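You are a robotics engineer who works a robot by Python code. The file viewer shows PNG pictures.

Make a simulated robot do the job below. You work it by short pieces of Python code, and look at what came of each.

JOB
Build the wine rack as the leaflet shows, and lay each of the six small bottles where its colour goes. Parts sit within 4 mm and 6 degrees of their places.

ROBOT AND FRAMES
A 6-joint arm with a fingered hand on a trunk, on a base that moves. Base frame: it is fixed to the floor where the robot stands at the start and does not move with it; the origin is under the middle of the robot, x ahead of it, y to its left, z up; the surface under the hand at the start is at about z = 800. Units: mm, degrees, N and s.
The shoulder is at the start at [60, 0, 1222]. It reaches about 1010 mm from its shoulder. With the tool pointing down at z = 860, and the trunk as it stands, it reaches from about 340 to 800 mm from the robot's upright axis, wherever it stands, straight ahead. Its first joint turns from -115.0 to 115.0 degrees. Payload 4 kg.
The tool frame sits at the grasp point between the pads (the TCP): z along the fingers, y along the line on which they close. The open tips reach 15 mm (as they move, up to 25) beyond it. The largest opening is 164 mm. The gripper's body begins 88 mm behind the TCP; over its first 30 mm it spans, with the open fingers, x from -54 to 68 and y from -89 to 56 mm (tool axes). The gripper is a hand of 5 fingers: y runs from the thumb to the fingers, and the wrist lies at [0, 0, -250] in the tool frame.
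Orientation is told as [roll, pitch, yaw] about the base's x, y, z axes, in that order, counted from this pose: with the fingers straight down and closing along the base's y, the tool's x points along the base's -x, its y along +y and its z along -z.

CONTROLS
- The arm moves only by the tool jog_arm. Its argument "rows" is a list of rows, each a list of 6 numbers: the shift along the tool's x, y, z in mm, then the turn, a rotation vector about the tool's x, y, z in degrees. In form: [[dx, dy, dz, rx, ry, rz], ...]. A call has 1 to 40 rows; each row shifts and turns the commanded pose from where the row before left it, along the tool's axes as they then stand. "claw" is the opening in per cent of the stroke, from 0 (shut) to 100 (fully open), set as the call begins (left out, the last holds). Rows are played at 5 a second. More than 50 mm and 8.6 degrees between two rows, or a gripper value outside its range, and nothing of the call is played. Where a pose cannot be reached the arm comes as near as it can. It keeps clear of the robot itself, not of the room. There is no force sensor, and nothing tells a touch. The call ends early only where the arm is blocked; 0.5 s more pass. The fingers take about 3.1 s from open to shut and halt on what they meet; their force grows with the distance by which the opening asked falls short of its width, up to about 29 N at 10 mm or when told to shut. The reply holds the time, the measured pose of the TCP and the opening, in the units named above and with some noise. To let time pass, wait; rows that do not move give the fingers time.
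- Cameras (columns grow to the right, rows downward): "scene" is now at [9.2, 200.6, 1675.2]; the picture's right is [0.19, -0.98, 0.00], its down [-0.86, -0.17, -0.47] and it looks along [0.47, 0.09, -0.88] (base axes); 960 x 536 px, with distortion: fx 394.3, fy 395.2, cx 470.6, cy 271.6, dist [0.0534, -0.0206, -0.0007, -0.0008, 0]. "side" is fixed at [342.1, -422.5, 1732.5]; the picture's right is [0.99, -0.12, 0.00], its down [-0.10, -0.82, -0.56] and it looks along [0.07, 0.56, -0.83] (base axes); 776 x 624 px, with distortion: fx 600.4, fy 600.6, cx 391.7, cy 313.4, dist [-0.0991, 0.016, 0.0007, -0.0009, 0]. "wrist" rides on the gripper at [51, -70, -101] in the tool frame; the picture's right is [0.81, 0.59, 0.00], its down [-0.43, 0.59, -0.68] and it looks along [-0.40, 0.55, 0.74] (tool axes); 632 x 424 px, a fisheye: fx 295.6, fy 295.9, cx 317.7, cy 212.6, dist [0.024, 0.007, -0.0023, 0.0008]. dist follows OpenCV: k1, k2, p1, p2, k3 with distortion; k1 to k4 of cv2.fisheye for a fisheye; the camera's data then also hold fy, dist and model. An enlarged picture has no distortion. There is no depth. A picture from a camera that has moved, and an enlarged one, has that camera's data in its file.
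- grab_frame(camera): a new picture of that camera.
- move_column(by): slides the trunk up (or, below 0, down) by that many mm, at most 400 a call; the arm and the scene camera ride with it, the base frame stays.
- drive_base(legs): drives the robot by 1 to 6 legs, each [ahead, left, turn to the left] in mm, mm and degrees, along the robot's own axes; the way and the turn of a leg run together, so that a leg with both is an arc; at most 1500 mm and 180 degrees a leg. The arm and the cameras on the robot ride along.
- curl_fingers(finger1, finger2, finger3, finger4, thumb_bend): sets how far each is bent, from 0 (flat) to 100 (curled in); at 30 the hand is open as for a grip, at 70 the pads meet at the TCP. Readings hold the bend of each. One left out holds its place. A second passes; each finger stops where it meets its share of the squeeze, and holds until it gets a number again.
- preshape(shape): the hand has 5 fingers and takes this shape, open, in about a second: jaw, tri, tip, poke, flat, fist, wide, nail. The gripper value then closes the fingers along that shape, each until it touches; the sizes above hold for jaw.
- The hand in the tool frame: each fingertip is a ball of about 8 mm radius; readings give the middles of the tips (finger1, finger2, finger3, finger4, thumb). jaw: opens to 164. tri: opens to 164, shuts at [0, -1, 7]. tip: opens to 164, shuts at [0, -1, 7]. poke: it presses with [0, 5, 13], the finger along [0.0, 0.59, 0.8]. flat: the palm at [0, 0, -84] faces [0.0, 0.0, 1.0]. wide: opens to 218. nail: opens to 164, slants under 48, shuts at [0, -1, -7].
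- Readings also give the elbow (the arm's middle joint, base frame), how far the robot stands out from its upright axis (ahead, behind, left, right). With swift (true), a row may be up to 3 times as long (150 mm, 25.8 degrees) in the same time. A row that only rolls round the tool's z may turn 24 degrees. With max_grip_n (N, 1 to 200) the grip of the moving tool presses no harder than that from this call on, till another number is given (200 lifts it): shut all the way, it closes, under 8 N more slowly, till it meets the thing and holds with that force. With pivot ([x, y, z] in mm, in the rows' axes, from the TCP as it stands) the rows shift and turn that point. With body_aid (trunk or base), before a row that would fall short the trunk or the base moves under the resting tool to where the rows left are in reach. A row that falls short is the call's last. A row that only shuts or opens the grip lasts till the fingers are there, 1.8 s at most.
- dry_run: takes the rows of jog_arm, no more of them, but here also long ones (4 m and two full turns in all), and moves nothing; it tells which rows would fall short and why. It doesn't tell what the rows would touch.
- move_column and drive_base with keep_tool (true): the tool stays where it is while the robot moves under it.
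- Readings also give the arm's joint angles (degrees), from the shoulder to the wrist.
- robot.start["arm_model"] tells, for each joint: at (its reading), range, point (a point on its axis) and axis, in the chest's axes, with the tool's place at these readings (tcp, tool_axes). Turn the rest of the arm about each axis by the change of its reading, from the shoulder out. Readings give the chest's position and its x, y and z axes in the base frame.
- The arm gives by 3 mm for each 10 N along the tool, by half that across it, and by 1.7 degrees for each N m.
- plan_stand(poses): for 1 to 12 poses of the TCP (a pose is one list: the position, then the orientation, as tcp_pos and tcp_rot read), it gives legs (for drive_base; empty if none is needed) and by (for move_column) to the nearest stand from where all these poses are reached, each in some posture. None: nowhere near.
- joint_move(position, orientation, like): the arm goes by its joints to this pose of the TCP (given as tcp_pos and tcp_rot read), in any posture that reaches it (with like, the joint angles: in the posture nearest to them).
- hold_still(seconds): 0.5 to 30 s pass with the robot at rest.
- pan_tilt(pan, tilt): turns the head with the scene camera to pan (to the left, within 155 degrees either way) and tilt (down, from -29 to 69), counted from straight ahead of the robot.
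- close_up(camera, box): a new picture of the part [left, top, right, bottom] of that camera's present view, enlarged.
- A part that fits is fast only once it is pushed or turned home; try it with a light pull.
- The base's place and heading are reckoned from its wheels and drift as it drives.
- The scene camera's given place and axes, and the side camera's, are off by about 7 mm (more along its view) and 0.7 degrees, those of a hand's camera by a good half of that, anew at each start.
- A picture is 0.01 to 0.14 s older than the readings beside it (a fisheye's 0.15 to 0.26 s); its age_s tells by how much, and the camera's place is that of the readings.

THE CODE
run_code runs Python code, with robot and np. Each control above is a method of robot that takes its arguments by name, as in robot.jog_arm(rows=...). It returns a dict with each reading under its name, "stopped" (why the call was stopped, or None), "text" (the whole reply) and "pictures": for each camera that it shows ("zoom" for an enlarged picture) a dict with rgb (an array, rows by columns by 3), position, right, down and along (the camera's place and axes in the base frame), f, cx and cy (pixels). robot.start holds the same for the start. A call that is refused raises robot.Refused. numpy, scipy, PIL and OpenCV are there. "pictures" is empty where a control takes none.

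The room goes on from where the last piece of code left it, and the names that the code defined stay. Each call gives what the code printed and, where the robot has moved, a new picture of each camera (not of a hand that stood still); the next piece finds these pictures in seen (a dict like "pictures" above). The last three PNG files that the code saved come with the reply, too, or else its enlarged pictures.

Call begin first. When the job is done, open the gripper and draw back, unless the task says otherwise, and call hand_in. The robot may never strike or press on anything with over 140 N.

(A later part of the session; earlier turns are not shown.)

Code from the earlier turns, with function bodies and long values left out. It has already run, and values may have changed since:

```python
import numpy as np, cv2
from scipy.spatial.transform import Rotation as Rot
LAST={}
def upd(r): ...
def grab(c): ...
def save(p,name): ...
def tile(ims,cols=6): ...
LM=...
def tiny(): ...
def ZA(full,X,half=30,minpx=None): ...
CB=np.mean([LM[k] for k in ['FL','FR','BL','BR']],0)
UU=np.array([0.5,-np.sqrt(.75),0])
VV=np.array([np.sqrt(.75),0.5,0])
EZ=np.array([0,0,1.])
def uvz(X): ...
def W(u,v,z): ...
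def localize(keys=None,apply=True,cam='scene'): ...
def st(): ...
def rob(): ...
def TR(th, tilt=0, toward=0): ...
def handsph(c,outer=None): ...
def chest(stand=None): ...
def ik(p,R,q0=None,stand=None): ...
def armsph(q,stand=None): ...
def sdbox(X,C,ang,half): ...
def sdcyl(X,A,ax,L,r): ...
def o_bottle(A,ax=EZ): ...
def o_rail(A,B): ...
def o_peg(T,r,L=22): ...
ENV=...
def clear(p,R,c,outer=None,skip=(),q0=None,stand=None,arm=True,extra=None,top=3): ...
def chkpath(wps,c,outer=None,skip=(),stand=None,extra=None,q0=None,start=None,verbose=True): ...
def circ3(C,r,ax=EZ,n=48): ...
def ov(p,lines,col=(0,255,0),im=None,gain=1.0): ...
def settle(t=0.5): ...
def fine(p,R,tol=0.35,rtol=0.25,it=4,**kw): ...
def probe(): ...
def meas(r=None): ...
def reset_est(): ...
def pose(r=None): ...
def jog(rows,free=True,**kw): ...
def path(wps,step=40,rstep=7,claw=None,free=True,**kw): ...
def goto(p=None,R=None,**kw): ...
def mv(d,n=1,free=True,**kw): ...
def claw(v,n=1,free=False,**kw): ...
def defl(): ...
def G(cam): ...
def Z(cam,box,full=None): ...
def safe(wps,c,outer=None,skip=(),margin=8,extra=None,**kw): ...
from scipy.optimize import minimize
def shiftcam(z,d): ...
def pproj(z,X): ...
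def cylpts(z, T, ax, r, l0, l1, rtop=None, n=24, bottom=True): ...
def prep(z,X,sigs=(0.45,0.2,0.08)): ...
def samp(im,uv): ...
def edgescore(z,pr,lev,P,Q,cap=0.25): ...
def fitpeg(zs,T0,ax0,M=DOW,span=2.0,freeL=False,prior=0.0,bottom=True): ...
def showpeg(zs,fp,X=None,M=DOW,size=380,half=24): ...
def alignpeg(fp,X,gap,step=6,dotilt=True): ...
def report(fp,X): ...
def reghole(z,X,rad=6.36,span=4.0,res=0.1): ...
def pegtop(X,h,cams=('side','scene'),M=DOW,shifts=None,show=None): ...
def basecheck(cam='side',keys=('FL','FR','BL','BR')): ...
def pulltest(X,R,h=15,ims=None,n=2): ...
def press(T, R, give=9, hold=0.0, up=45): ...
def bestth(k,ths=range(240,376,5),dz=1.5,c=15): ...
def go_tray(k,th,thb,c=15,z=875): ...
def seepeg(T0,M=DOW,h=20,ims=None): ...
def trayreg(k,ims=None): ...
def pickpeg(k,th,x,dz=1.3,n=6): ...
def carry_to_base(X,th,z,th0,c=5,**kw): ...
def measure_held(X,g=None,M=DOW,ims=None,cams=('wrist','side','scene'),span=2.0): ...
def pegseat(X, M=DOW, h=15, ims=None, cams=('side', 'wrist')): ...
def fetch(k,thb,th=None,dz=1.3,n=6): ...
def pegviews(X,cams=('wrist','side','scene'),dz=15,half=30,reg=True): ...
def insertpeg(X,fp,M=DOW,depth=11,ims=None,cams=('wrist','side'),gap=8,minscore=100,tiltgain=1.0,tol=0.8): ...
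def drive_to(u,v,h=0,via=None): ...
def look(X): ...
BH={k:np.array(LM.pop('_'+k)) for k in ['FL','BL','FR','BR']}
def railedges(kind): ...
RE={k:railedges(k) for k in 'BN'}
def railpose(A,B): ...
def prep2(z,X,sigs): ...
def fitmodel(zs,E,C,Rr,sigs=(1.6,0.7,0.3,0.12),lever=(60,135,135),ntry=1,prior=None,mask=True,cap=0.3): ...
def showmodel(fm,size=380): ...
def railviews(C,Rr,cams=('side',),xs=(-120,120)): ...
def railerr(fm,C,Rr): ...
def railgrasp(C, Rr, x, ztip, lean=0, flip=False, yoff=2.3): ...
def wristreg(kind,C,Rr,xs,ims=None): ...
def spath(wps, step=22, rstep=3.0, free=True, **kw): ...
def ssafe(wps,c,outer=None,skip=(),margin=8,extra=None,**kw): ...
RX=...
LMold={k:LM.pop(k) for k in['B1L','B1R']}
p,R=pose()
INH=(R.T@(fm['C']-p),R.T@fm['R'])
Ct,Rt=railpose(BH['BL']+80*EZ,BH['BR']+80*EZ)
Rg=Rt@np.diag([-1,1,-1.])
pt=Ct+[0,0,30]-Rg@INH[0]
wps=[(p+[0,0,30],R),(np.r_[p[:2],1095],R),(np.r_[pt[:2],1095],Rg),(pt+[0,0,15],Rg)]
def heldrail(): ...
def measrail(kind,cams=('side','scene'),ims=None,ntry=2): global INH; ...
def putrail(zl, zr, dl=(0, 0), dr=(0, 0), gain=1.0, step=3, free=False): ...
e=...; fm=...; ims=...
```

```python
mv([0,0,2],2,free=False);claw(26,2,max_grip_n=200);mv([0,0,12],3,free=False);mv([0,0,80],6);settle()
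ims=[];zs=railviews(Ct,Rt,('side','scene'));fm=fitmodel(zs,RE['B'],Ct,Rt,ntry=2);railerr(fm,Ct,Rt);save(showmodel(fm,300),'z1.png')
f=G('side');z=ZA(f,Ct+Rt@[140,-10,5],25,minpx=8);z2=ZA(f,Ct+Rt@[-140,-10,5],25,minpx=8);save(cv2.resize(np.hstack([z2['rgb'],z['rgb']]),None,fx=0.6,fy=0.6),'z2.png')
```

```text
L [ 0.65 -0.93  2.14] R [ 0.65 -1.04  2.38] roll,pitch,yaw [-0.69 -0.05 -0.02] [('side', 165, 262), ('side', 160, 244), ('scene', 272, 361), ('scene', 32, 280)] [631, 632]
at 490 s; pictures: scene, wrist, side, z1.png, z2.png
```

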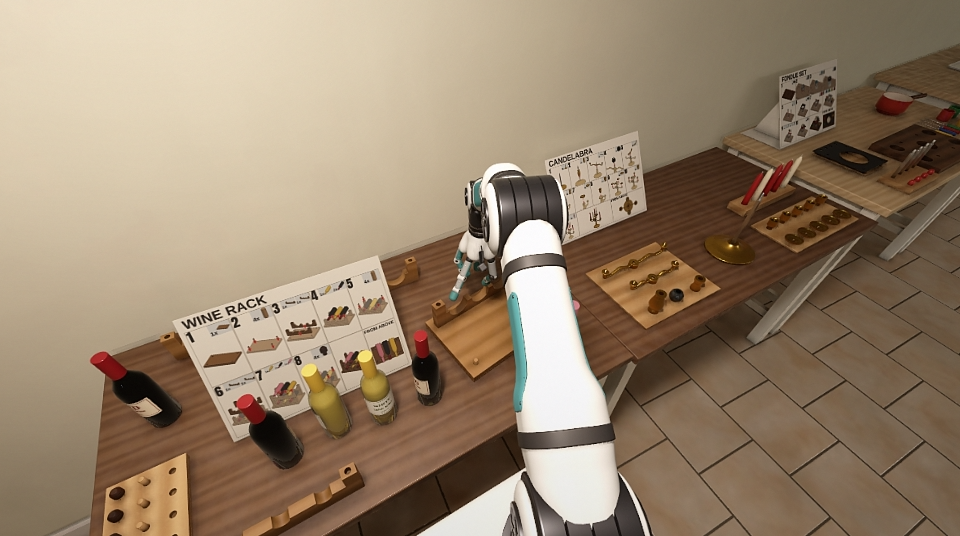

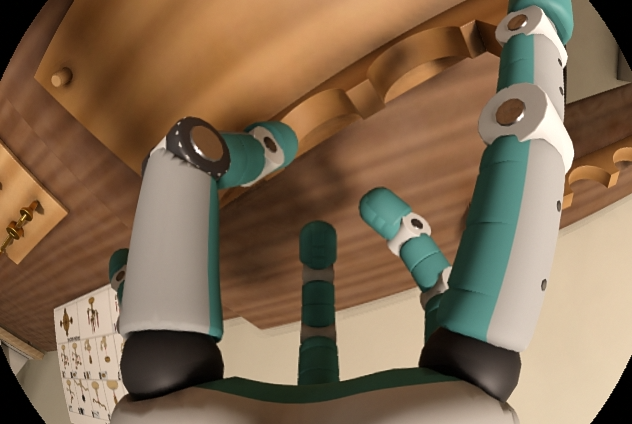

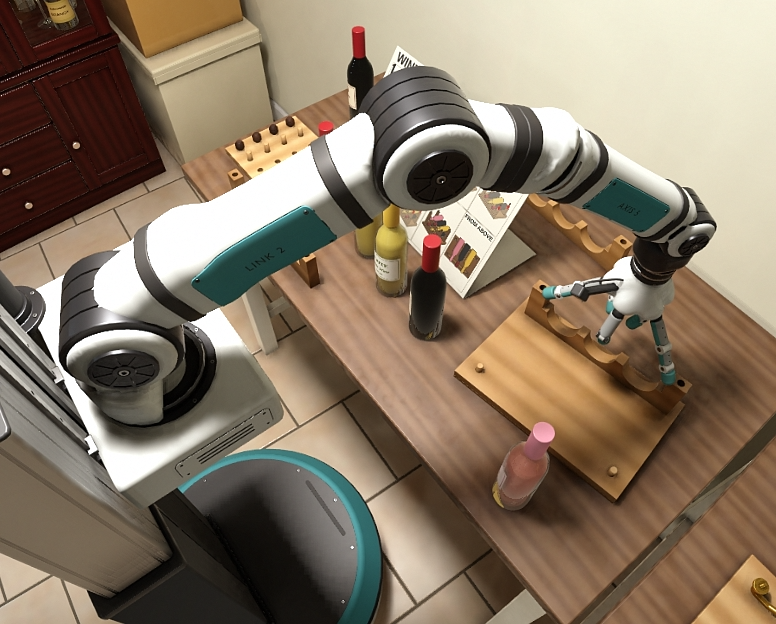

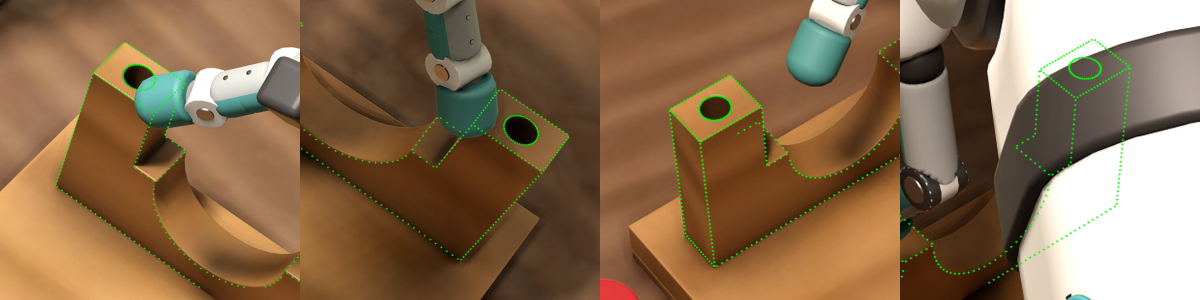

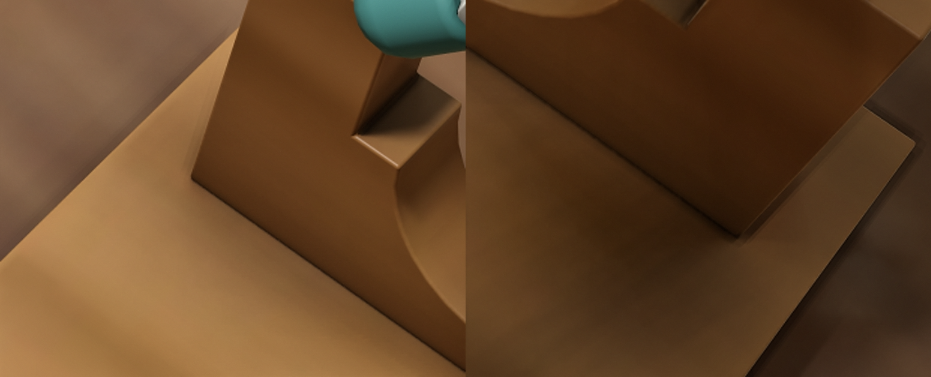

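```python
mv([0,0,50],3);upd(robot.preshape(shape='poke'));settle(1)
def seatcheck(kind,cams=('side','scene')):
    zs=railviews(Ct,Rt,cams);fm=fitmodel(zs,RE[kind],Ct,Rt,ntry=2);railerr(fm,Ct,Rt);return fm
def presspost(T,th,give=9):
    R=TR(th);T=np.array(T,float)
    safe([(np.r_[pose()[0][:2],max(pose()[0][2],T[2]+70)],pose()[1]),(T+[0,0,70],R),(T+[0,0,45],R)],50,50,skip=('B1','N1','B2','N2'),margin=5,step=25);settle()
    w=G('wrist');Y,n=reghole(ZA(w,T,22),T);print('hole by wrist',uvz(Y-T)[:2],n)
    if n<30: Y=T
    press(Y-[0,0,2],R,give=give,up=50)
fm=seatcheck('B')
TL,TRr=[fm['C']+fm['R']@[s*135.1,0,80] for s in(-1,1)]
presspost(TL,330);presspost(TRr,300)
goto(W(340,600,1120),TR(300));settle()
fm=seatcheck('B');fm=seatcheck('B',('side',));tiny()
```

```text
L [ 0.65 -0.93  2.17] R [ 0.65 -0.92  2.23] roll,pitch,yaw [-0.72 -0.01  0.  ] [('side', 212, 262), ('side', 189, 244), ('scene', 277, 361), ('scene', 59, 281)] [739, 739]
path [(29.4, 'leaflet', 'f2'), (104.0, 'red2', 'f1'), (104.3, 'pBL', 'f2tip'), (111.2, 'base', 'f1tip')] ikerr 0.0 qmin [ 10.  44.  68.  -0.  48. -70.] qmax [ 21.  53.  86.   2.  60. -33.]
hole by wrist [0.12 1.04] 66
press [np.float64(1.8), np.float64(4.9), np.float64(7.9)] tip [-0.1, 1.8, 5.8] tip z-T -1.1 None
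path [(33.8, 'leaflet', 'f2'), (104.5, 'pBR', 'f1tip'), (110.6, 'red2', 'f1'), (111.2, 'base', 'f1tip')] ikerr 0.0 qmin [ 10.  44.  38.  -0.  50. -70.] qmax [ 30.  72.  86.  -0.  72. -60.]
hole by wrist [ 4.09 -0.83] 89
press [np.float64(2.5), np.float64(4.8), np.float64(7.7)] tip [-0.2, 2.3, 4.9] tip z-T -1.3 None
L [ 4.71 -0.88  1.87] R [ 4.71 -1.95  1.84] roll,pitch,yaw [-0.64  0.01 -0.23] [('side', 208, 262), ('side', 186, 244), ('scene', 266, 361), ('scene', 177, 280)] [840, 840]
L [ 5.02 -1.41  2.58] R [ 5.01 -3.44  3.89] roll,pitch,yaw [-0.55 -0.28 -0.43] [('side', 218, 262), ('side', 185, 244)] [404, 404]
at 516 s; pictures: scene, wrist, side, t.png
```

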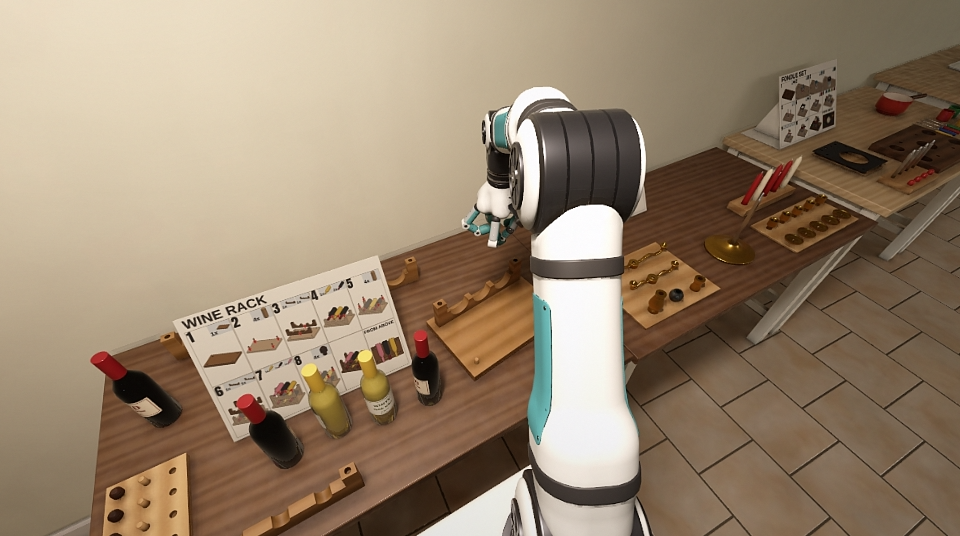

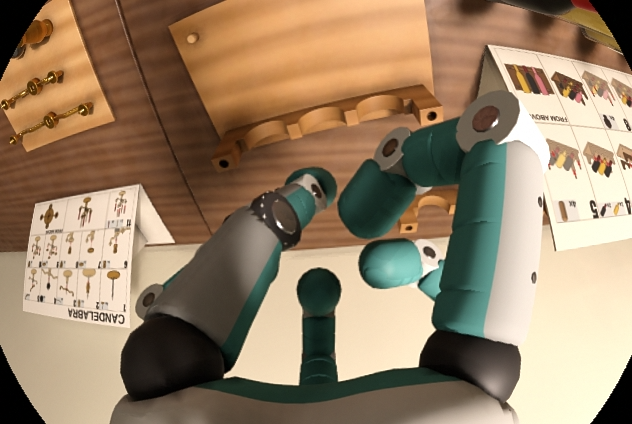

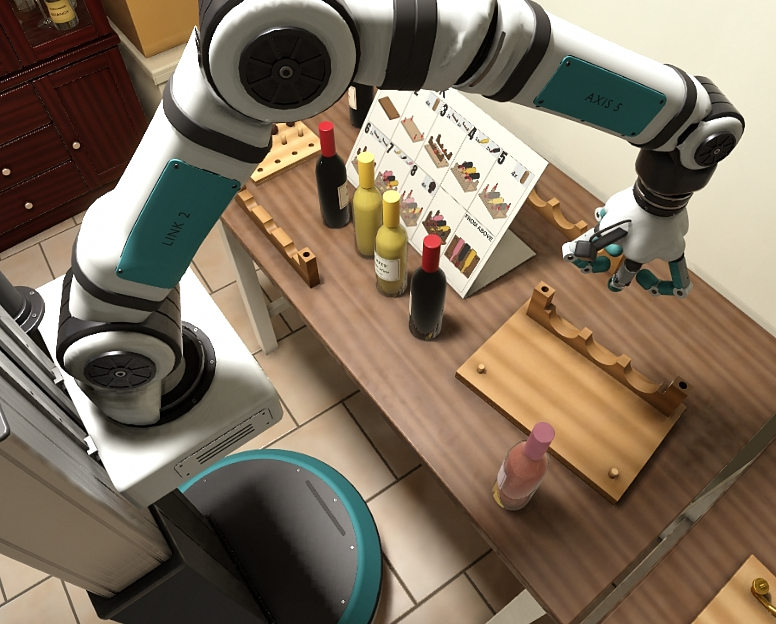

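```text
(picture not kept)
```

```python
def boxedges(hx,hy,z0,z1,sp=3):
    E=[];X_,Y_,Z_=np.eye(3)
    def seg(a,b,n1,n2,sp):
        a=np.array(a,float);b=np.array(b,float);L=np.linalg.norm(b-a);n=max(2,int(L/sp))
        for t in np.linspace(1/L,1-1/L,n): E.append((a+(b-a)*t,(b-a)/L,n1,n2))
    for s in(-1,1):
        seg([-hx,s*hy,z1],[hx,s*hy,z1],Z_,s*Y_,sp/2);seg([s*hx,-hy,z1],[s*hx,hy,z1],Z_,s*X_,sp/2)
    return [np.array([e[i] for e in E]) for i in range(4)]
BE=boxedges(164.9,109.9,-20,0)
CB0=CB.copy();RB0=Rt.copy();RB=Rt.copy()
def basefit(cams=('side','scene'),C=None,ntry=2,ims=None,prior=None):
    C=CB if C is None else C;zs=[]
    for cam in cams:
        f=G(cam)
        for sx in(-1,1):
            for sy in(-1,1):
                z=ZA(f,C+RB@[sx*150,sy*95,0],45,minpx=8)
                if z is not None: zs.append(z)
    fm=fitmodel(zs,BE,C,RB,lever=(110,165,165),ntry=ntry,prior=prior)
    print('base vs start',RB0.T@(fm['C']-CB0),np.degrees(Rot.from_matrix(RB0.T@fm['R']).as_rotvec()),fm['score'],fm['alt'])
    if ims is not None: ims.append(showmodel(fm,190))
    return fm
ims=[];fb=basefit(C=CB+RB@[4,-1,0],ims=ims);fb1=basefit(('side',),C=CB+RB@[4,-1,0]);fm=seatcheck('B')
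print('rail on base',[fb['R'].T@(fm['C']+fm['R']@[x,0,0]-fb['C']) for x in(-135,135)])
save(tile(ims,1),'z1.png')
```

```text
base vs start [ 3.29 -0.4   0.23] [ 0.11 -0.08 -0.39] [('side', 83, 89), ('side', 50, 97), ('side', 92, 99), ('side', 42, 83), ('scene', 120, 123), ('scene', 59, 103), ('scene', 0, 106), ('scene', 68, 151)] [517, 517]
base vs start [ 3.46 -1.3   1.51] [-0.01 -0.13 -0.37] [('side', 86, 89), ('side', 57, 97), ('side', 98, 99), ('side', 50, 83)] [293, 293]
L [ 4.71 -0.88  1.88] R [ 4.71 -1.97  1.87] roll,pitch,yaw [-0.64  0.   -0.23] [('side', 209, 262), ('side', 186, 244), ('scene', 267, 361), ('scene', 176, 280)] [840, 839]
rail on base [array([-134.08,   78.69,    1.71]), array([135.92,  79.45,   1.3 ])]
at 516 s; pictures: z1.png
```

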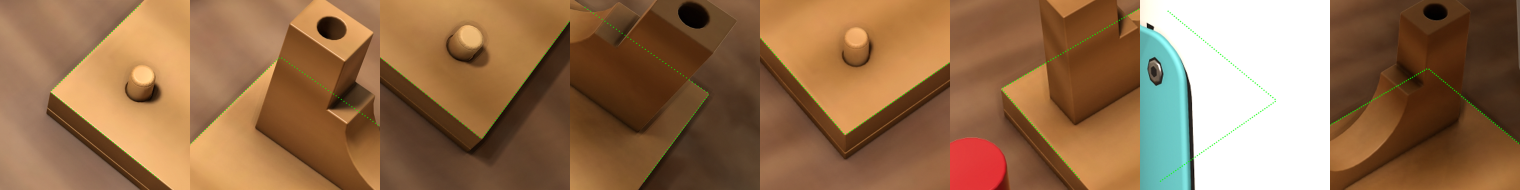

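```python
def setbase(fb):
    global CB,RB,BH
    ex=fb['R'][:,0].copy();ex[2]=0;ex/=np.linalg.norm(ex);RB=np.array([ex,np.cross(EZ,ex),EZ]).T;CB=np.r_[fb['C'][:2],CB0[2]]
    BH={k:CB+RB@[sx*135.1,sy*80.1,0] for k,sx,sy in[('FL',-1,-1),('FR',1,-1),('BL',-1,1),('BR',1,1)]}
    a=np.degrees(np.arctan2(ex@VV,ex@UU));C_=CB.copy();ENV['base']=lambda X:sdbox(X,C_-10*EZ,a,[165,110,10])
setbase(fb);ENV['B1']=o_rail(BH['BL']+80*EZ,BH['BR']+80*EZ)
for k in['pBL','pBR']: ENV.pop(k)
safe([(W(330,570,1000),TR(306)),(W(330,570,860),TR(306))],50,50,step=25);settle()
w=G('wrist');Ct,Rt=railpose(BH['BL']+80*EZ,BH['BR']+80*EZ);ims=[]
for x in(-140,-60,70,140):
    z=ZA(w,Ct+Rt@[x,-11,5],22,minpx=8)
    if z is not None: ims.append(cv2.resize(np.clip(z['rgb']*1.4,0,255).astype(np.uint8),(400,400)))
save(tile(ims,4),'z1.png')
```

```text
path [(23.2, 'base', 'f1tip'), (28.7, 'B1', 'f3'), (44.0, 'table', 'f1tip'), (58.1, 'pFL', 'f1')] ikerr 0.0 qmin [ 24.  30.  90.  -0.  35. -60.] qmax [ 24.  49.  98.  -0.  61. -55.]
at 520 s; pictures: scene, wrist, side, z1.png
```

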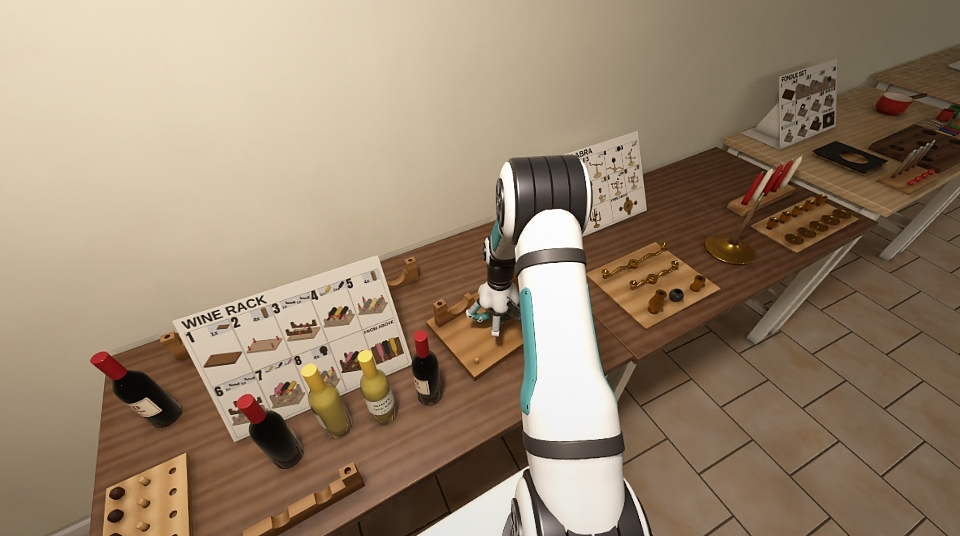

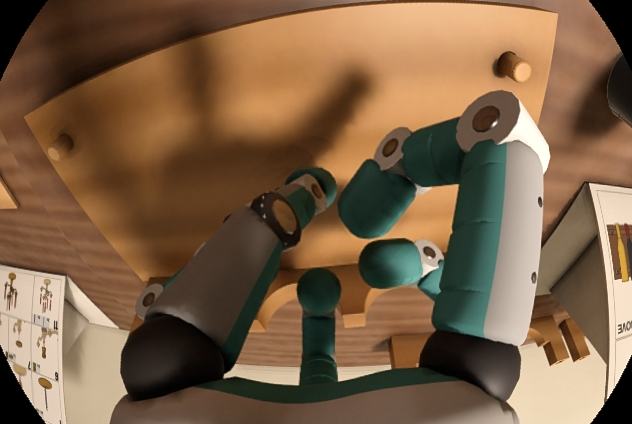

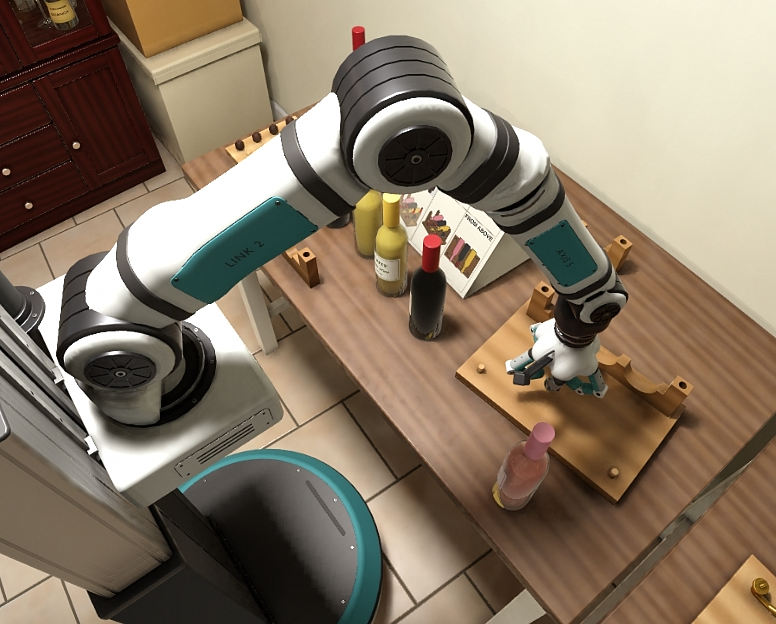

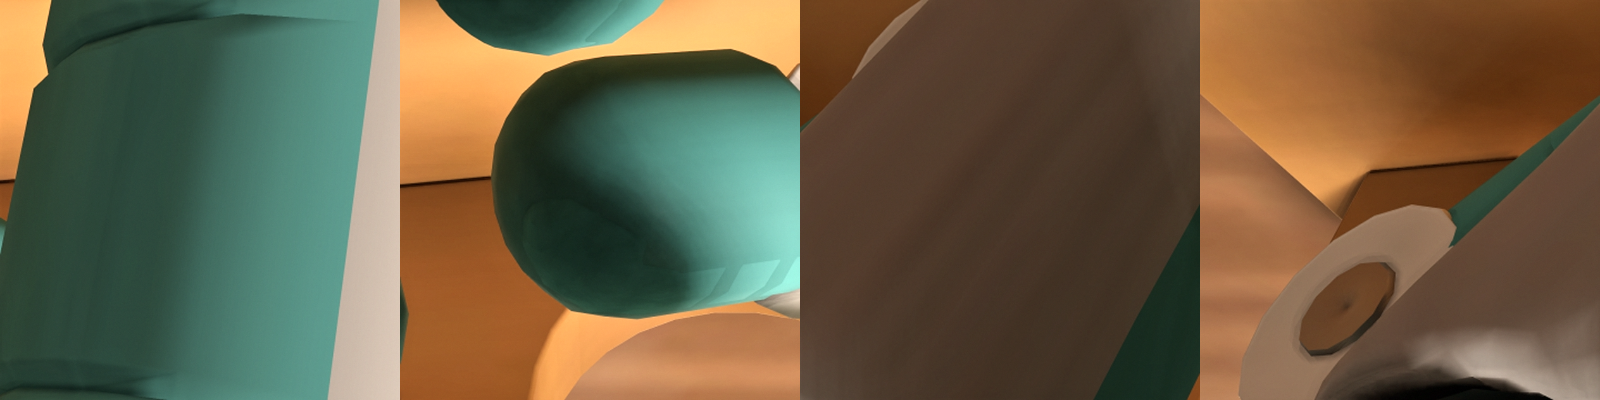

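```python
HR=81.8;ZT=798.7
for k in 'BN':
    E=railedges(k);z_=E[0][:,2];E[0][:,2]=np.where(z_>0.01,z_+1.8,0);RE[k]=E
def railpose(A,B):
    A=np.array(A,float);B=np.array(B,float);ex=(B-A);ex[2]=0;ex/=np.linalg.norm(ex)
    return (A+B)/2-HR*EZ,np.array([ex,np.cross(EZ,ex),EZ]).T
ENV['table']=lambda X:sdbox(X,W(900,665,ZT-20),0,[1490,345,20])
safe([(W(330,570,1110),TR(306))],50,50);upd(robot.preshape(shape='tri'));claw(24,3)
Ct,Rt=railpose(BH['BL']+HR*EZ,BH['BR']+HR*EZ);fm=seatcheck('B')
C,Rr=railpose(LM['N1L'],LM['N1R']);pg,Rg=railgrasp(C,Rr,0,22.5,yoff=2.5);print(clear(pg,Rg,24,135,top=4)[0])
safe([(W(0,430,1130),TR(285)),(np.r_[pg[:2],1120],Rg),(pg+[0,0,45],Rg)],24,135);settle()
ims=[];fw=wristreg('N',C,Rr,(-100,-10),ims);off=(fw['C']+fw['R']@[0,0,22])-(C+Rr@[0,0,22]);print(uvz(off));save(tile(ims,1),'z1.png')
```

```text
path [(40.2, 'B1', 'f3'), (48.7, 'base', 'f1tip'), (70.7, 'table', 'f1tip'), (72.0, 'rose', 'cam')] ikerr 0.0 qmin [ 24.  25.  95.  -0.  37. -60.] qmax [ 24.  46.  99.  -0.  60. -60.]
L [ 0.83 -0.81  0.39] R [0.83 0.34 0.33] roll,pitch,yaw [0.24 0.01 0.25] [('side', 233, 265), ('side', 197, 244), ('scene', 299, 361), ('scene', 133, 281)] [864, 864]
[(4.9, 'N1', 'f3tip'), (12.8, 'table', 'f2tip'), (40.9, 'red1', 'f3'), (86.1, 'tray', 'f1tip')]
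path [(15.4, 'N1', 'f4tip'), (40.9, 'red1', 'f3'), (57.8, 'table', 'f2tip'), (66.0, 'red2', 'f2tip')] ikerr 0.0 qmin [-48.  -2.  98.  -0.  28. -57.] qmax [ 22.  41. 127.  -0.  59.  48.]
L [1.13 3.3  0.35] R [1.12 2.42 0.56] roll,pitch,yaw [ 0.05 -0.05 -0.19] [('wrist', 196, 292), ('wrist', 118, 221)] [313, 313, 313]
[1.08 2.85 0.45]
at 532 s; pictures: scene, wrist, side, z1.png
```

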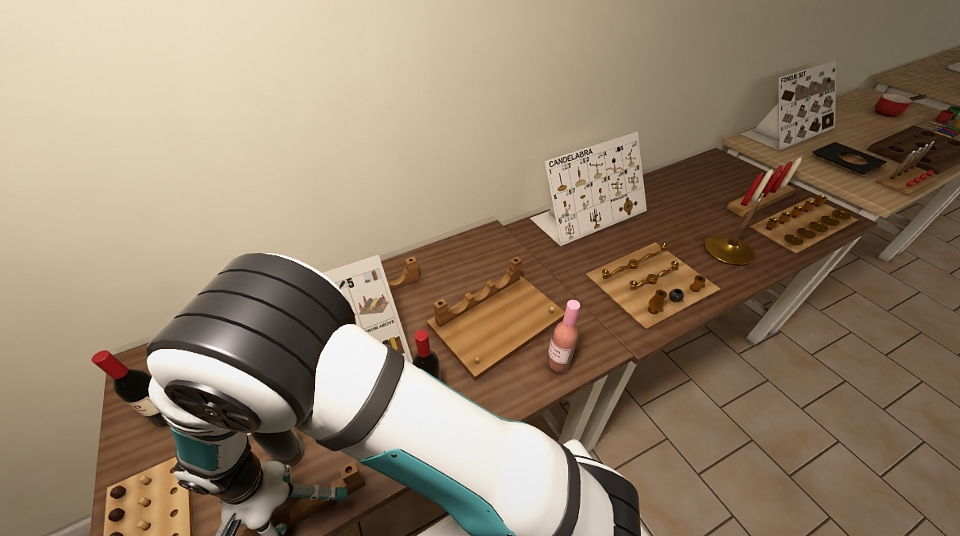

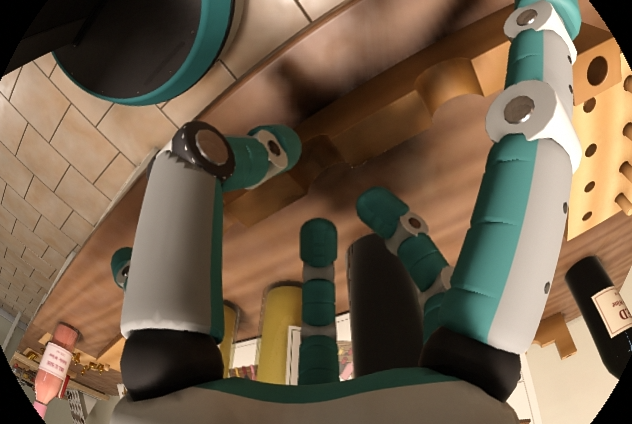

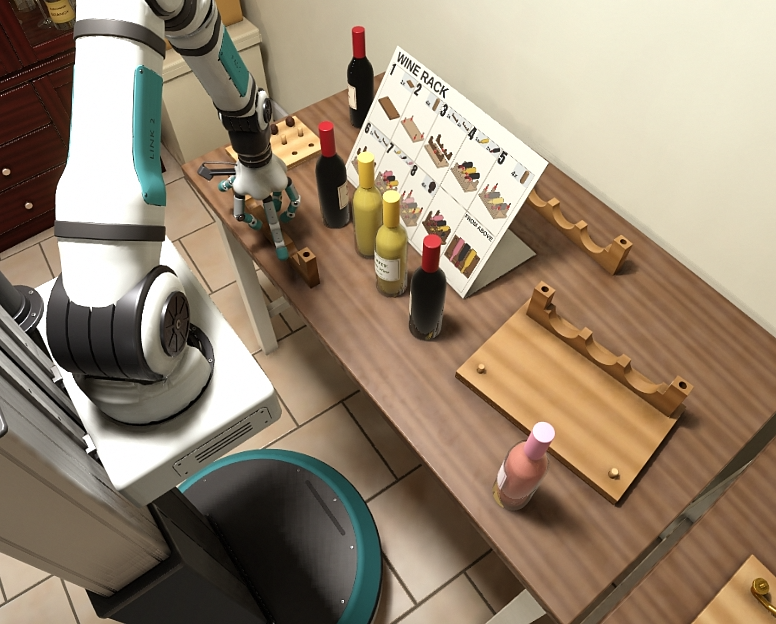

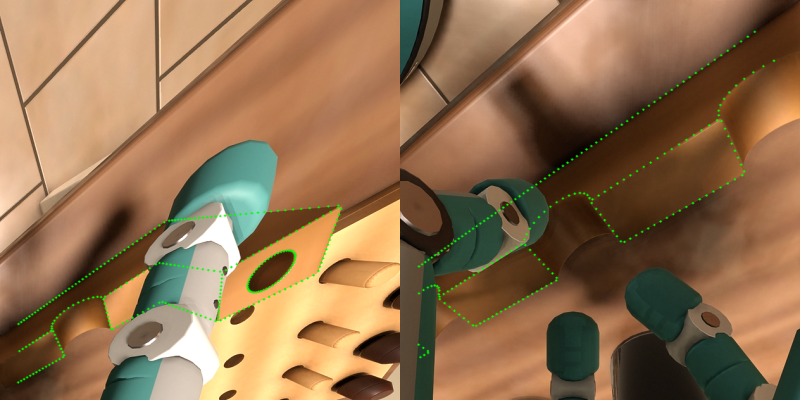

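```python
def doweloffs(XL,XR,Rt,cams=('side','scene')):
    out=[]
    for X in(XL,XR):
        zs=[z for z in[ZA(G(c),X+[0,0,9],28,minpx=8) for c in cams] if z is not None];prs=[prep(z,X) for z in zs]
        f=lambda x,lev:-sum(edgescore(z,pr,lev,*cylpts(z,X+[x[0],x[1],14.8+x[2]],-EZ,6,1.2,14.8,4.8,bottom=False)) for z,pr in zip(zs,prs))+x[2]**2
        gr=np.arange(-3,3.1,0.3);x=np.array(min((f((a,b,0),0),a,b,0) for a in gr for b in gr)[1:])
        for lev in(1,2): x=minimize(f,x,args=(lev,),method='Nelder-Mead',options=dict(initial_simplex=np.vstack([x,x+np.eye(3)*0.2]),xatol=0.02)).x
        out.append(Rt.T@x);print('dowel',out[-1],round(-f(x,2)))
    return out
Ct,Rt=railpose(BH['FL']+HR*EZ,BH['FR']+HR*EZ);DO=doweloffs(BH['FL'],BH['FR'],Rt)
goto(pg+off+[0,0,30],Rg,step=6);goto(pg+off,Rg,step=4);settle()
claw(0,6,max_grip_n=14);print(LAST['grip_width'],LAST['fingertips'],defl())
mv([0,0,15],6,free=False);settle()
del ENV['N1'];LMold.update({k:LM.pop(k) for k in['N1L','N1R']})
fw=wristreg('N',C+off+15*EZ,Rr,(-100,-10));p,R=pose();INH=(R.T@(fw['C']-p),R.T@fw['R']);print(INH[0],LAST['fingertips']);tiny()
```

```text
dowel [ 0.36 -0.31 -0.62] 108
dowel [ 0.06 -0.24  0.65] 119
21.5 [[90.1, -28.6, 5.0], [8.9, 15.5, 6.1], [-8.6, 14.4, 6.0], [-95.2, -30.9, 2.5], [-0.3, -18.0, 6.0]] [-1.55 -0.8  -0.89]
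L [-1.59  2.07  2.27] R [-1.62 -0.29 -1.03] roll,pitch,yaw [ 0.94  0.7  -0.51] [('wrist', 149, 239), ('wrist', 101, 240)] [224, 224, 224]
[ 1.56 -1.3  28.01] [[90.1, -28.6, 5.0], [9.5, 15.0, 4.8], [-8.6, 14.4, 6.0], [-95.2, -30.9, 2.5], [-0.3, -18.0, 6.0]]
at 541 s; pictures: scene, wrist, side, t.png
```

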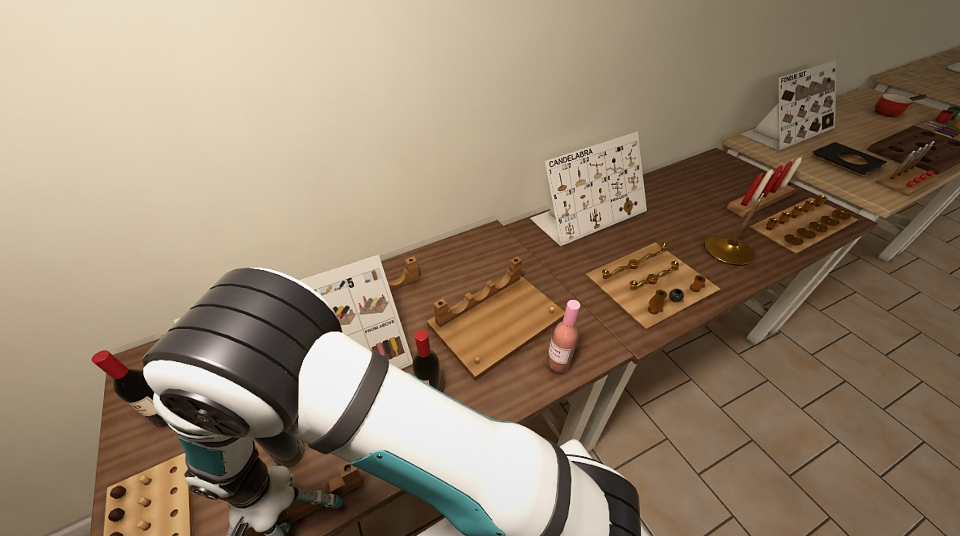

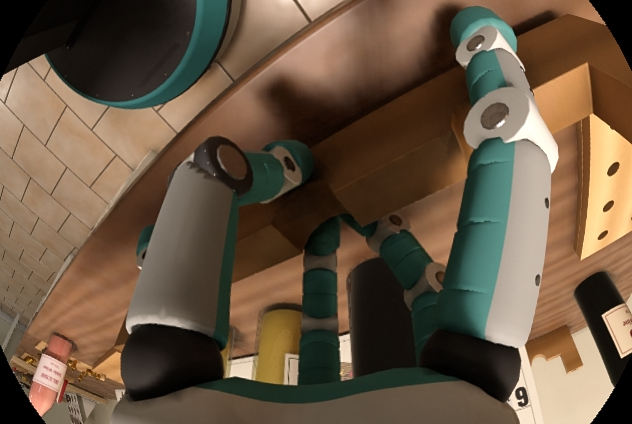

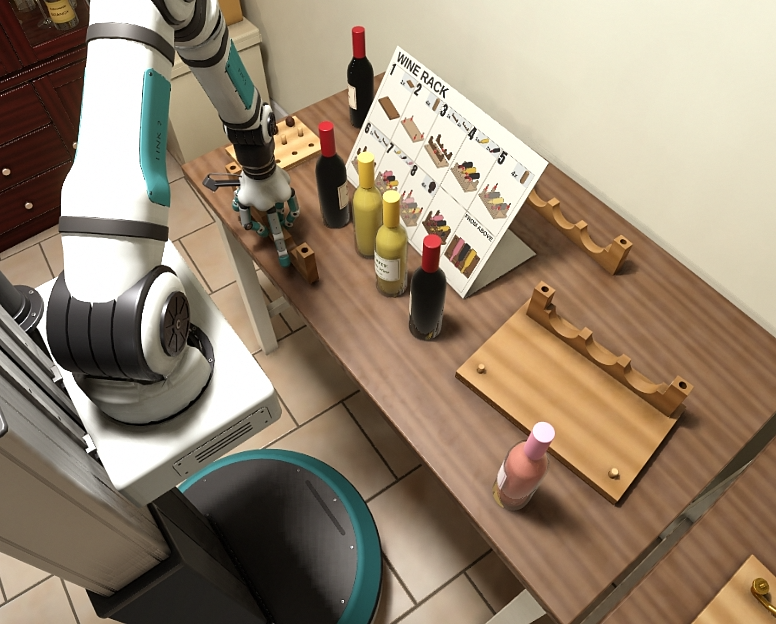

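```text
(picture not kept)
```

```python
RXN=RX+[0,0,13,0];p,R=pose();Rg=Rt@np.diag([-1,1,-1.]);pt=Ct+[0,0,45]-Rg@INH[0]
wps=[(np.r_[p[:2],1110],R),(W(100,440,1110),TR(275)),(np.r_[pt[:2],1110],Rg),(pt,Rg)]
ssafe(wps,15,110,extra=RXN,margin=8);settle();st()
ims=[];fm,e,rv=measrail('N',ims=ims,ntry=4)
putrail(24,27,dl=DO[0][:2],dr=DO[1][:2],step=5);settle();fm,e,rv=measrail('N')
putrail(18.5,22,dl=DO[0][:2],dr=DO[1][:2],gain=0.8);settle();fm,e,rv=measrail('N',ims=ims)
save(tile(ims[1:],1),'z1.png')
```

```text
path [(28.0, 'pFL', 'held'), (28.2, 'pFR', 'held'), (38.2, 'table', 'held'), (38.8, 'rose', 'th')] ikerr 0.0 qmin [-47.  -2.  98.   0.  27. -39.] qmax [ 30.  44. 129.   0.  59.  47.]
t 556.8 tcp [641.01 -53.07 894.8 ] uvz [366.46 528.59 894.8 ] rpy [  0.02   0.01 -51.15] w 20.7 J [29.8, 43.0, 0.0, 101.7, 0.2, 35.3, -38.7]
L [ 0.29  1.45 44.26] R [ 0.22 -3.   48.82] roll,pitch,yaw [-1.08 -0.96 -0.95] [('side', 211, 275), ('side', 167, 261), ('scene', 257, 381), ('scene', 11, 298)] [647, 648, 647, 648]
L [ 0.1  -0.68 26.43] R [ 0.09 -1.33 24.95] roll,pitch,yaw [ 0.43  0.31 -0.14] [('side', 203, 275), ('side', 176, 261), ('scene', 257, 376), ('scene', 15, 294)] [653, 653]
L [ 0.36 -0.52 17.34] R [ 0.32 -0.44 21.85] roll,pitch,yaw [ 0.05 -0.96  0.02] [('side', 197, 274), ('side', 180, 261), ('scene', 254, 377), ('scene', 12, 294)] [645, 645]
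at 560 s; pictures: scene, wrist, side, z1.png
```

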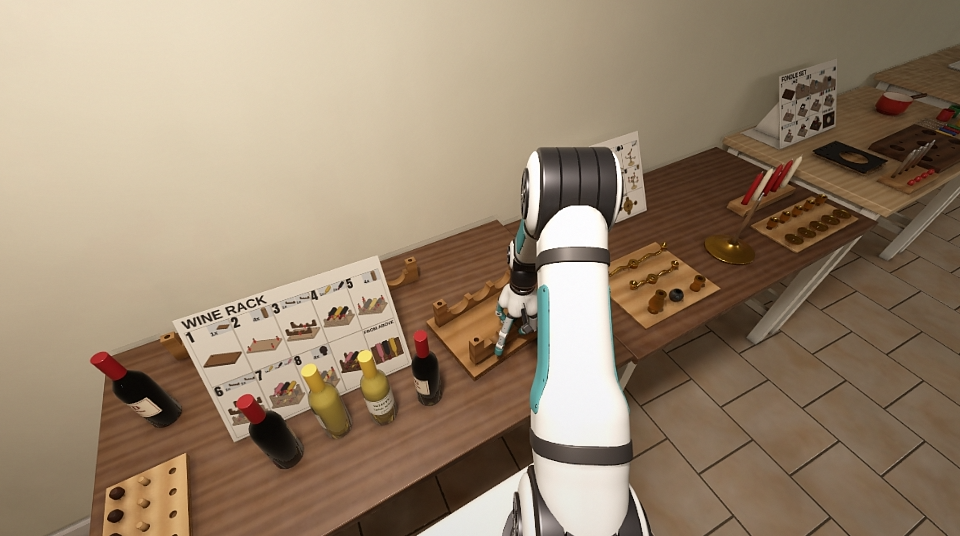

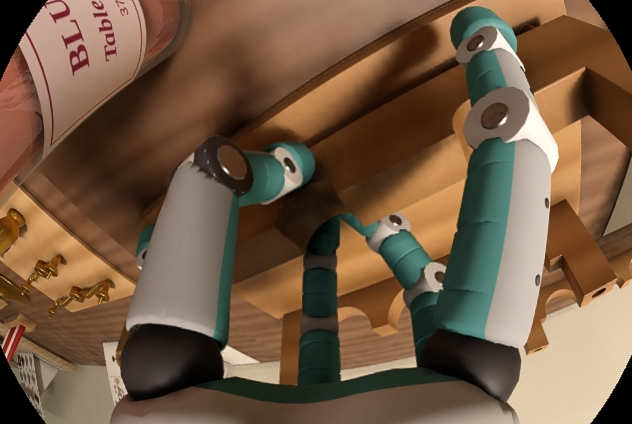

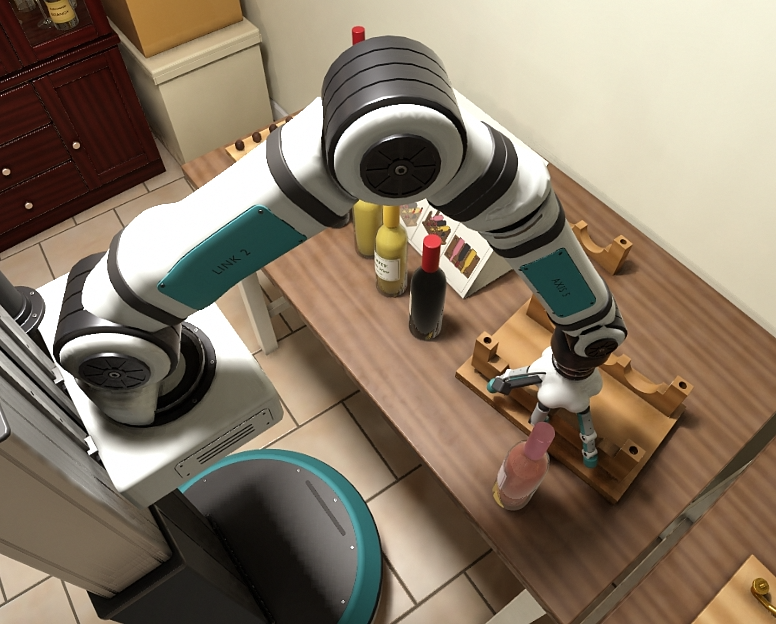

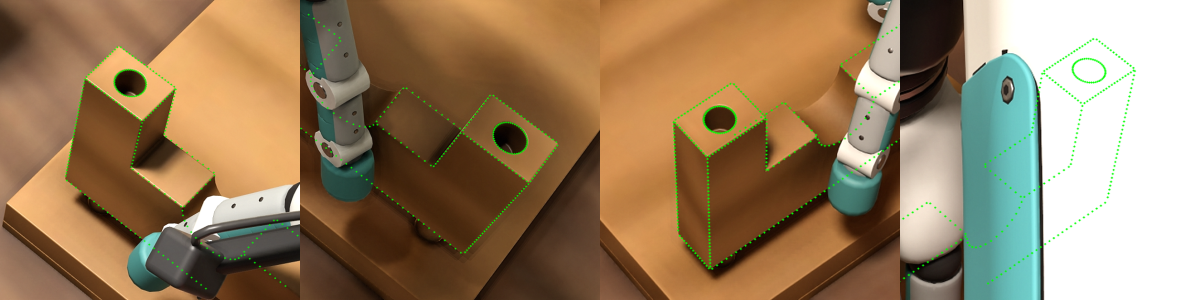

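```python
def lowerrail(kind,cams=('side','scene'),push=4):
    mv([0,0,-6],4,free=False);fm,e,rv=measrail(kind,cams);print(defl())
    if not(min(e[0][2],e[1][2])<13.5 and max(abs(e[1][1]),abs(e[0][1]))<1.5): raise RuntimeError('first end')
    mv([0,0,-7],4,free=False);fm,e,rv=measrail(kind,cams);print(defl())
    if max(e[0][2],e[1][2])>13.5: raise RuntimeError('second end')
    putrail(1.0,1.0,dl=e[0][:2]*0.5,dr=e[1][:2]*0.5,step=1.5);mv([0,0,-1-push],3,free=False);settle();fm,e,rv=measrail(kind,cams);print(defl())
    mv([0,0,push],2,free=False)
lowerrail('N')
claw(26,2,max_grip_n=200);mv([0,0,12],3,free=False);mv([0,0,80],6)
ENV['N1']=o_rail(BH['FL']+HR*EZ,BH['FR']+HR*EZ);ENV.pop('pFL');ENV.pop('pFR')
safe([(np.r_[pose()[0][:2],1130],pose()[1]),(W(120,440,1150),TR(275))],26,135);settle()
fb=basefit();fm=seatcheck('N');print('rail on base',[fb['R'].T@(fm['C']+fm['R']@[x,0,0]-fb['C']) for x in(-135,135)]);save(showmodel(fm,300),'z1.png')
```

```text
L [ 0.34  0.44 11.89] R [ 0.31  0.21 16.08] roll,pitch,yaw [ 0.01 -0.89 -0.05] [('side', 195, 274), ('side', 184, 262), ('scene', 250, 374), ('scene', 12, 294)] [642, 642]
[ 0.83 -0.36  0.45]
L [0.39 0.07 5.02] R [ 0.36 -0.23  9.07] roll,pitch,yaw [ 0.04 -0.86 -0.06] [('side', 194, 274), ('side', 183, 262), ('scene', 252, 374), ('scene', 11, 294)] [642, 642]
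[-0.69  0.62  0.35]
L [ 0.15 -0.63  0.27] R [ 0.15 -0.54  1.7 ] roll,pitch,yaw [ 0.33 -0.3   0.02] [('side', 202, 275), ('side', 179, 261), ('scene', 252, 375), ('scene', 11, 294)] [645, 645]
[-0.28 -1.21  3.71]
path [(48.7, 'rose', 'th'), (64.8, 'N1', 'f4tip'), (95.0, 'red2', 'f2tip'), (127.0, 'base', 'thtip')] ikerr 0.0 qmin [  3.  -4.  98.  -0.  42. -41.] qmax [ 30.  35. 126.   1.  61.  -8.]
base vs start [ 3.27 -0.55  0.28] [ 0.04 -0.06 -0.37] [('side', 65, 89), ('side', 56, 98), ('side', 91, 100), ('side', 35, 82), ('scene', 102, 123), ('scene', 35, 103), ('scene', 66, 107), ('scene', 73, 151)] [527, 527]
L [-0.06 -0.49  0.36] R [-0.06  0.26  0.26] roll,pitch,yaw [0.14 0.02 0.16] [('side', 172, 275), ('side', 217, 261), ('scene', 230, 377), ('scene', 241, 294)] [863, 841]
rail on base [array([-135.07,  -80.37,    0.27]), array([134.93, -79.74,  -0.1 ])]
at 574 s; pictures: scene, wrist, side, z1.png
```

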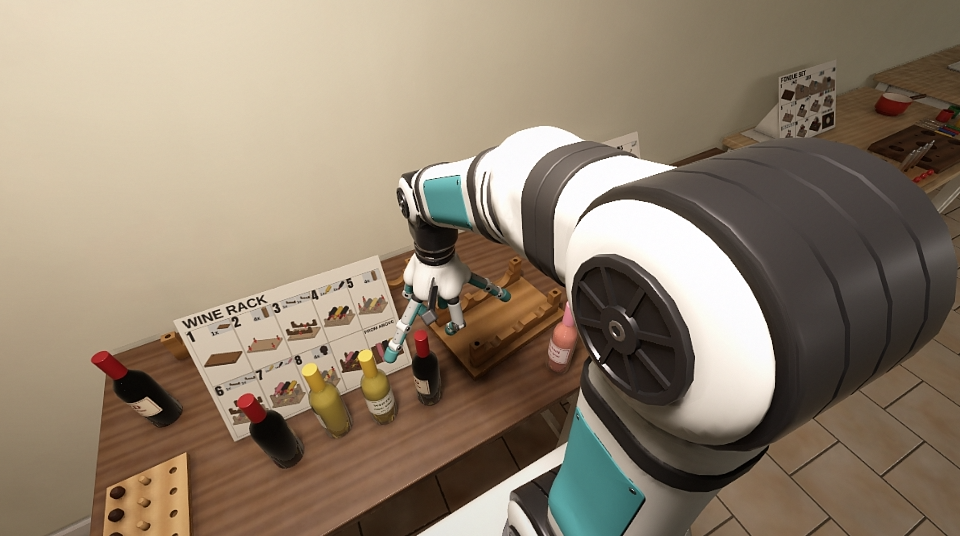

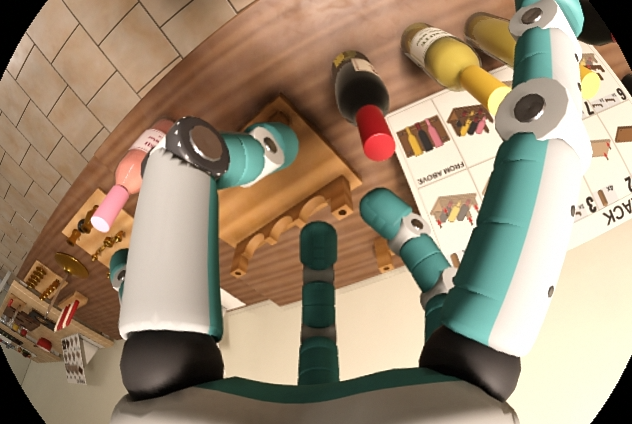

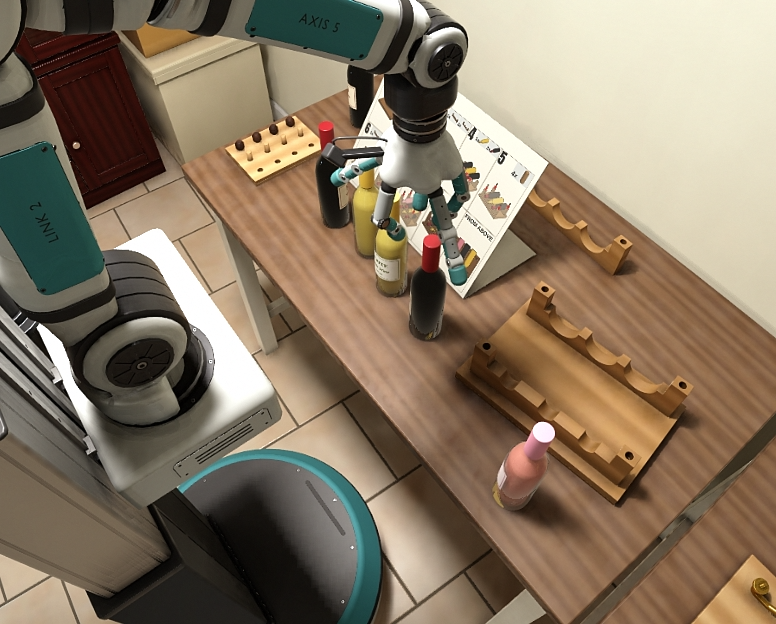

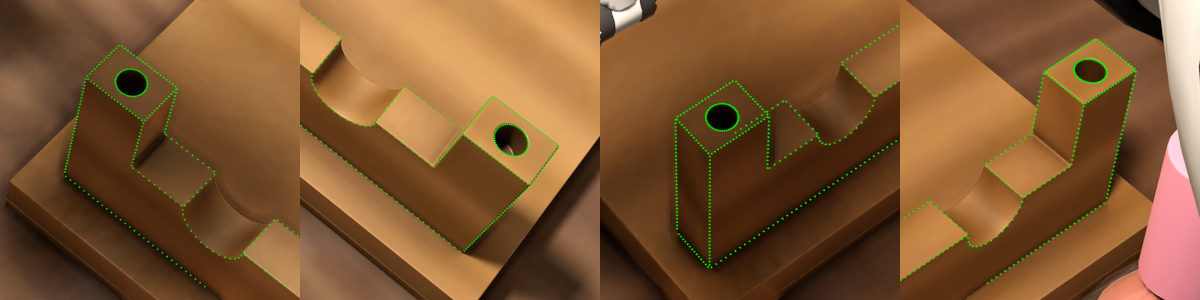

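```python
setbase(fb)
def rackmarks(tier=1):
    for kind,ks in[('N',('FL','FR')),('B',('BL','BR'))]:
        global Ct,Rt
        Ct,Rt=railpose(BH[ks[0]]+HR*tier*EZ,BH[ks[1]]+HR*tier*EZ);fm=seatcheck(kind)
        for k,s in zip(ks,(-1,1)): X=fm['C']+fm['R']@[s*135.1,0,HR];X[2]=CB[2]+HR*tier;LM[k]=list(X)
rackmarks();LM.pop('N2L');LM.pop('N2R');LM.pop('B2L');localize()
safe([(W(300,480,1150),TR(330))],26,135);ims=[]
for cur in [dict(finger1=0,finger4=0,finger2=50,finger3=50,thumb_bend=50),dict(finger1=15,finger4=22),dict(finger1=85,finger4=85),dict(finger1=100,finger4=100)]:
    r=upd(robot.curl_fingers(**cur));settle(1.5);print(cur,LAST['bend'],LAST['fingertips'],LAST['grip_width'])
    p,R=pose()
    if cur['finger1']>50: ims.append(cv2.resize(ZA(G('side'),p-R[:,2]*30,85)['rgb'],(524,424)));ims.append(grab('wrist')['rgb'])
save(tile(ims,2),'z1.png')
```

```text
L [-0.04 -0.26  0.28] R [-0.04  0.18  0.58] roll,pitch,yaw [ 0.13 -0.06  0.09] [('side', 171, 274), ('side', 209, 261), ('scene', 226, 376), ('scene', 241, 294)] [848, 849]
L [ 0.79 -0.47  0.33] R [0.79 0.06 0.68] roll,pitch,yaw [ 0.18 -0.07  0.11] [('side', 234, 265), ('side', 205, 244), ('scene', 145, 361), ('scene', 203, 281)] [789, 789]
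localize ['FL', 'FR', 'BR'] shift [-0.49  0.07] rot -0.028 res [0.27 0.11 0.37]
path [(97.3, 'red2', 'f2tip'), (130.2, 'rose', 'thtip'), (155.3, 'wh2', 'f2'), (220.6, 'leaflet', 'f3')] ikerr 0.0 qmin [  6.  -3. 111.  -0.  59. -86.] qmax [ 26.   9. 125.  -0.  61. -18.]
{'finger1': 0, 'finger4': 0, 'finger2': 50, 'finger3': 50, 'thumb_bend': 50} [2.0, 50.0, 50.0, 1.0, 50.0] [[110.3, -36.1, -10.4], [28.3, 39.7, 5.5], [-27.2, 40.4, 5.6], [-111.0, -35.8, -11.1], [-0.4, -49.0, 6.3]] 98.2
{'finger1': 15, 'finger4': 22} [15.0, 50.0, 50.0, 22.0, 50.0] [[103.4, -33.8, -4.0], [28.3, 39.7, 5.5], [-27.2, 40.4, 5.6], [-94.9, -30.9, 0.6], [-0.4, -49.0, 6.3]] 90.0
{'finger1': 85, 'finger4': 85} [73.0, 50.0, 50.0, 76.0, 50.0] [[8.4, 0.8, -1.9], [28.3, 39.7, 5.5], [-27.2, 40.4, 5.6], [-3.0, 2.2, -5.0], [-0.1, -49.4, 6.1]] 35.7
{'finger1': 100, 'finger4': 100} [73.0, 50.0, 50.0, 76.0, 50.0] [[7.9, 1.0, -2.2], [28.3, 39.7, 5.5], [-27.2, 40.4, 5.6], [-3.1, 2.7, -5.1], [-0.1, -49.4, 6.1]] 36.9
at 587 s; pictures: scene, wrist, side, z1.png
```

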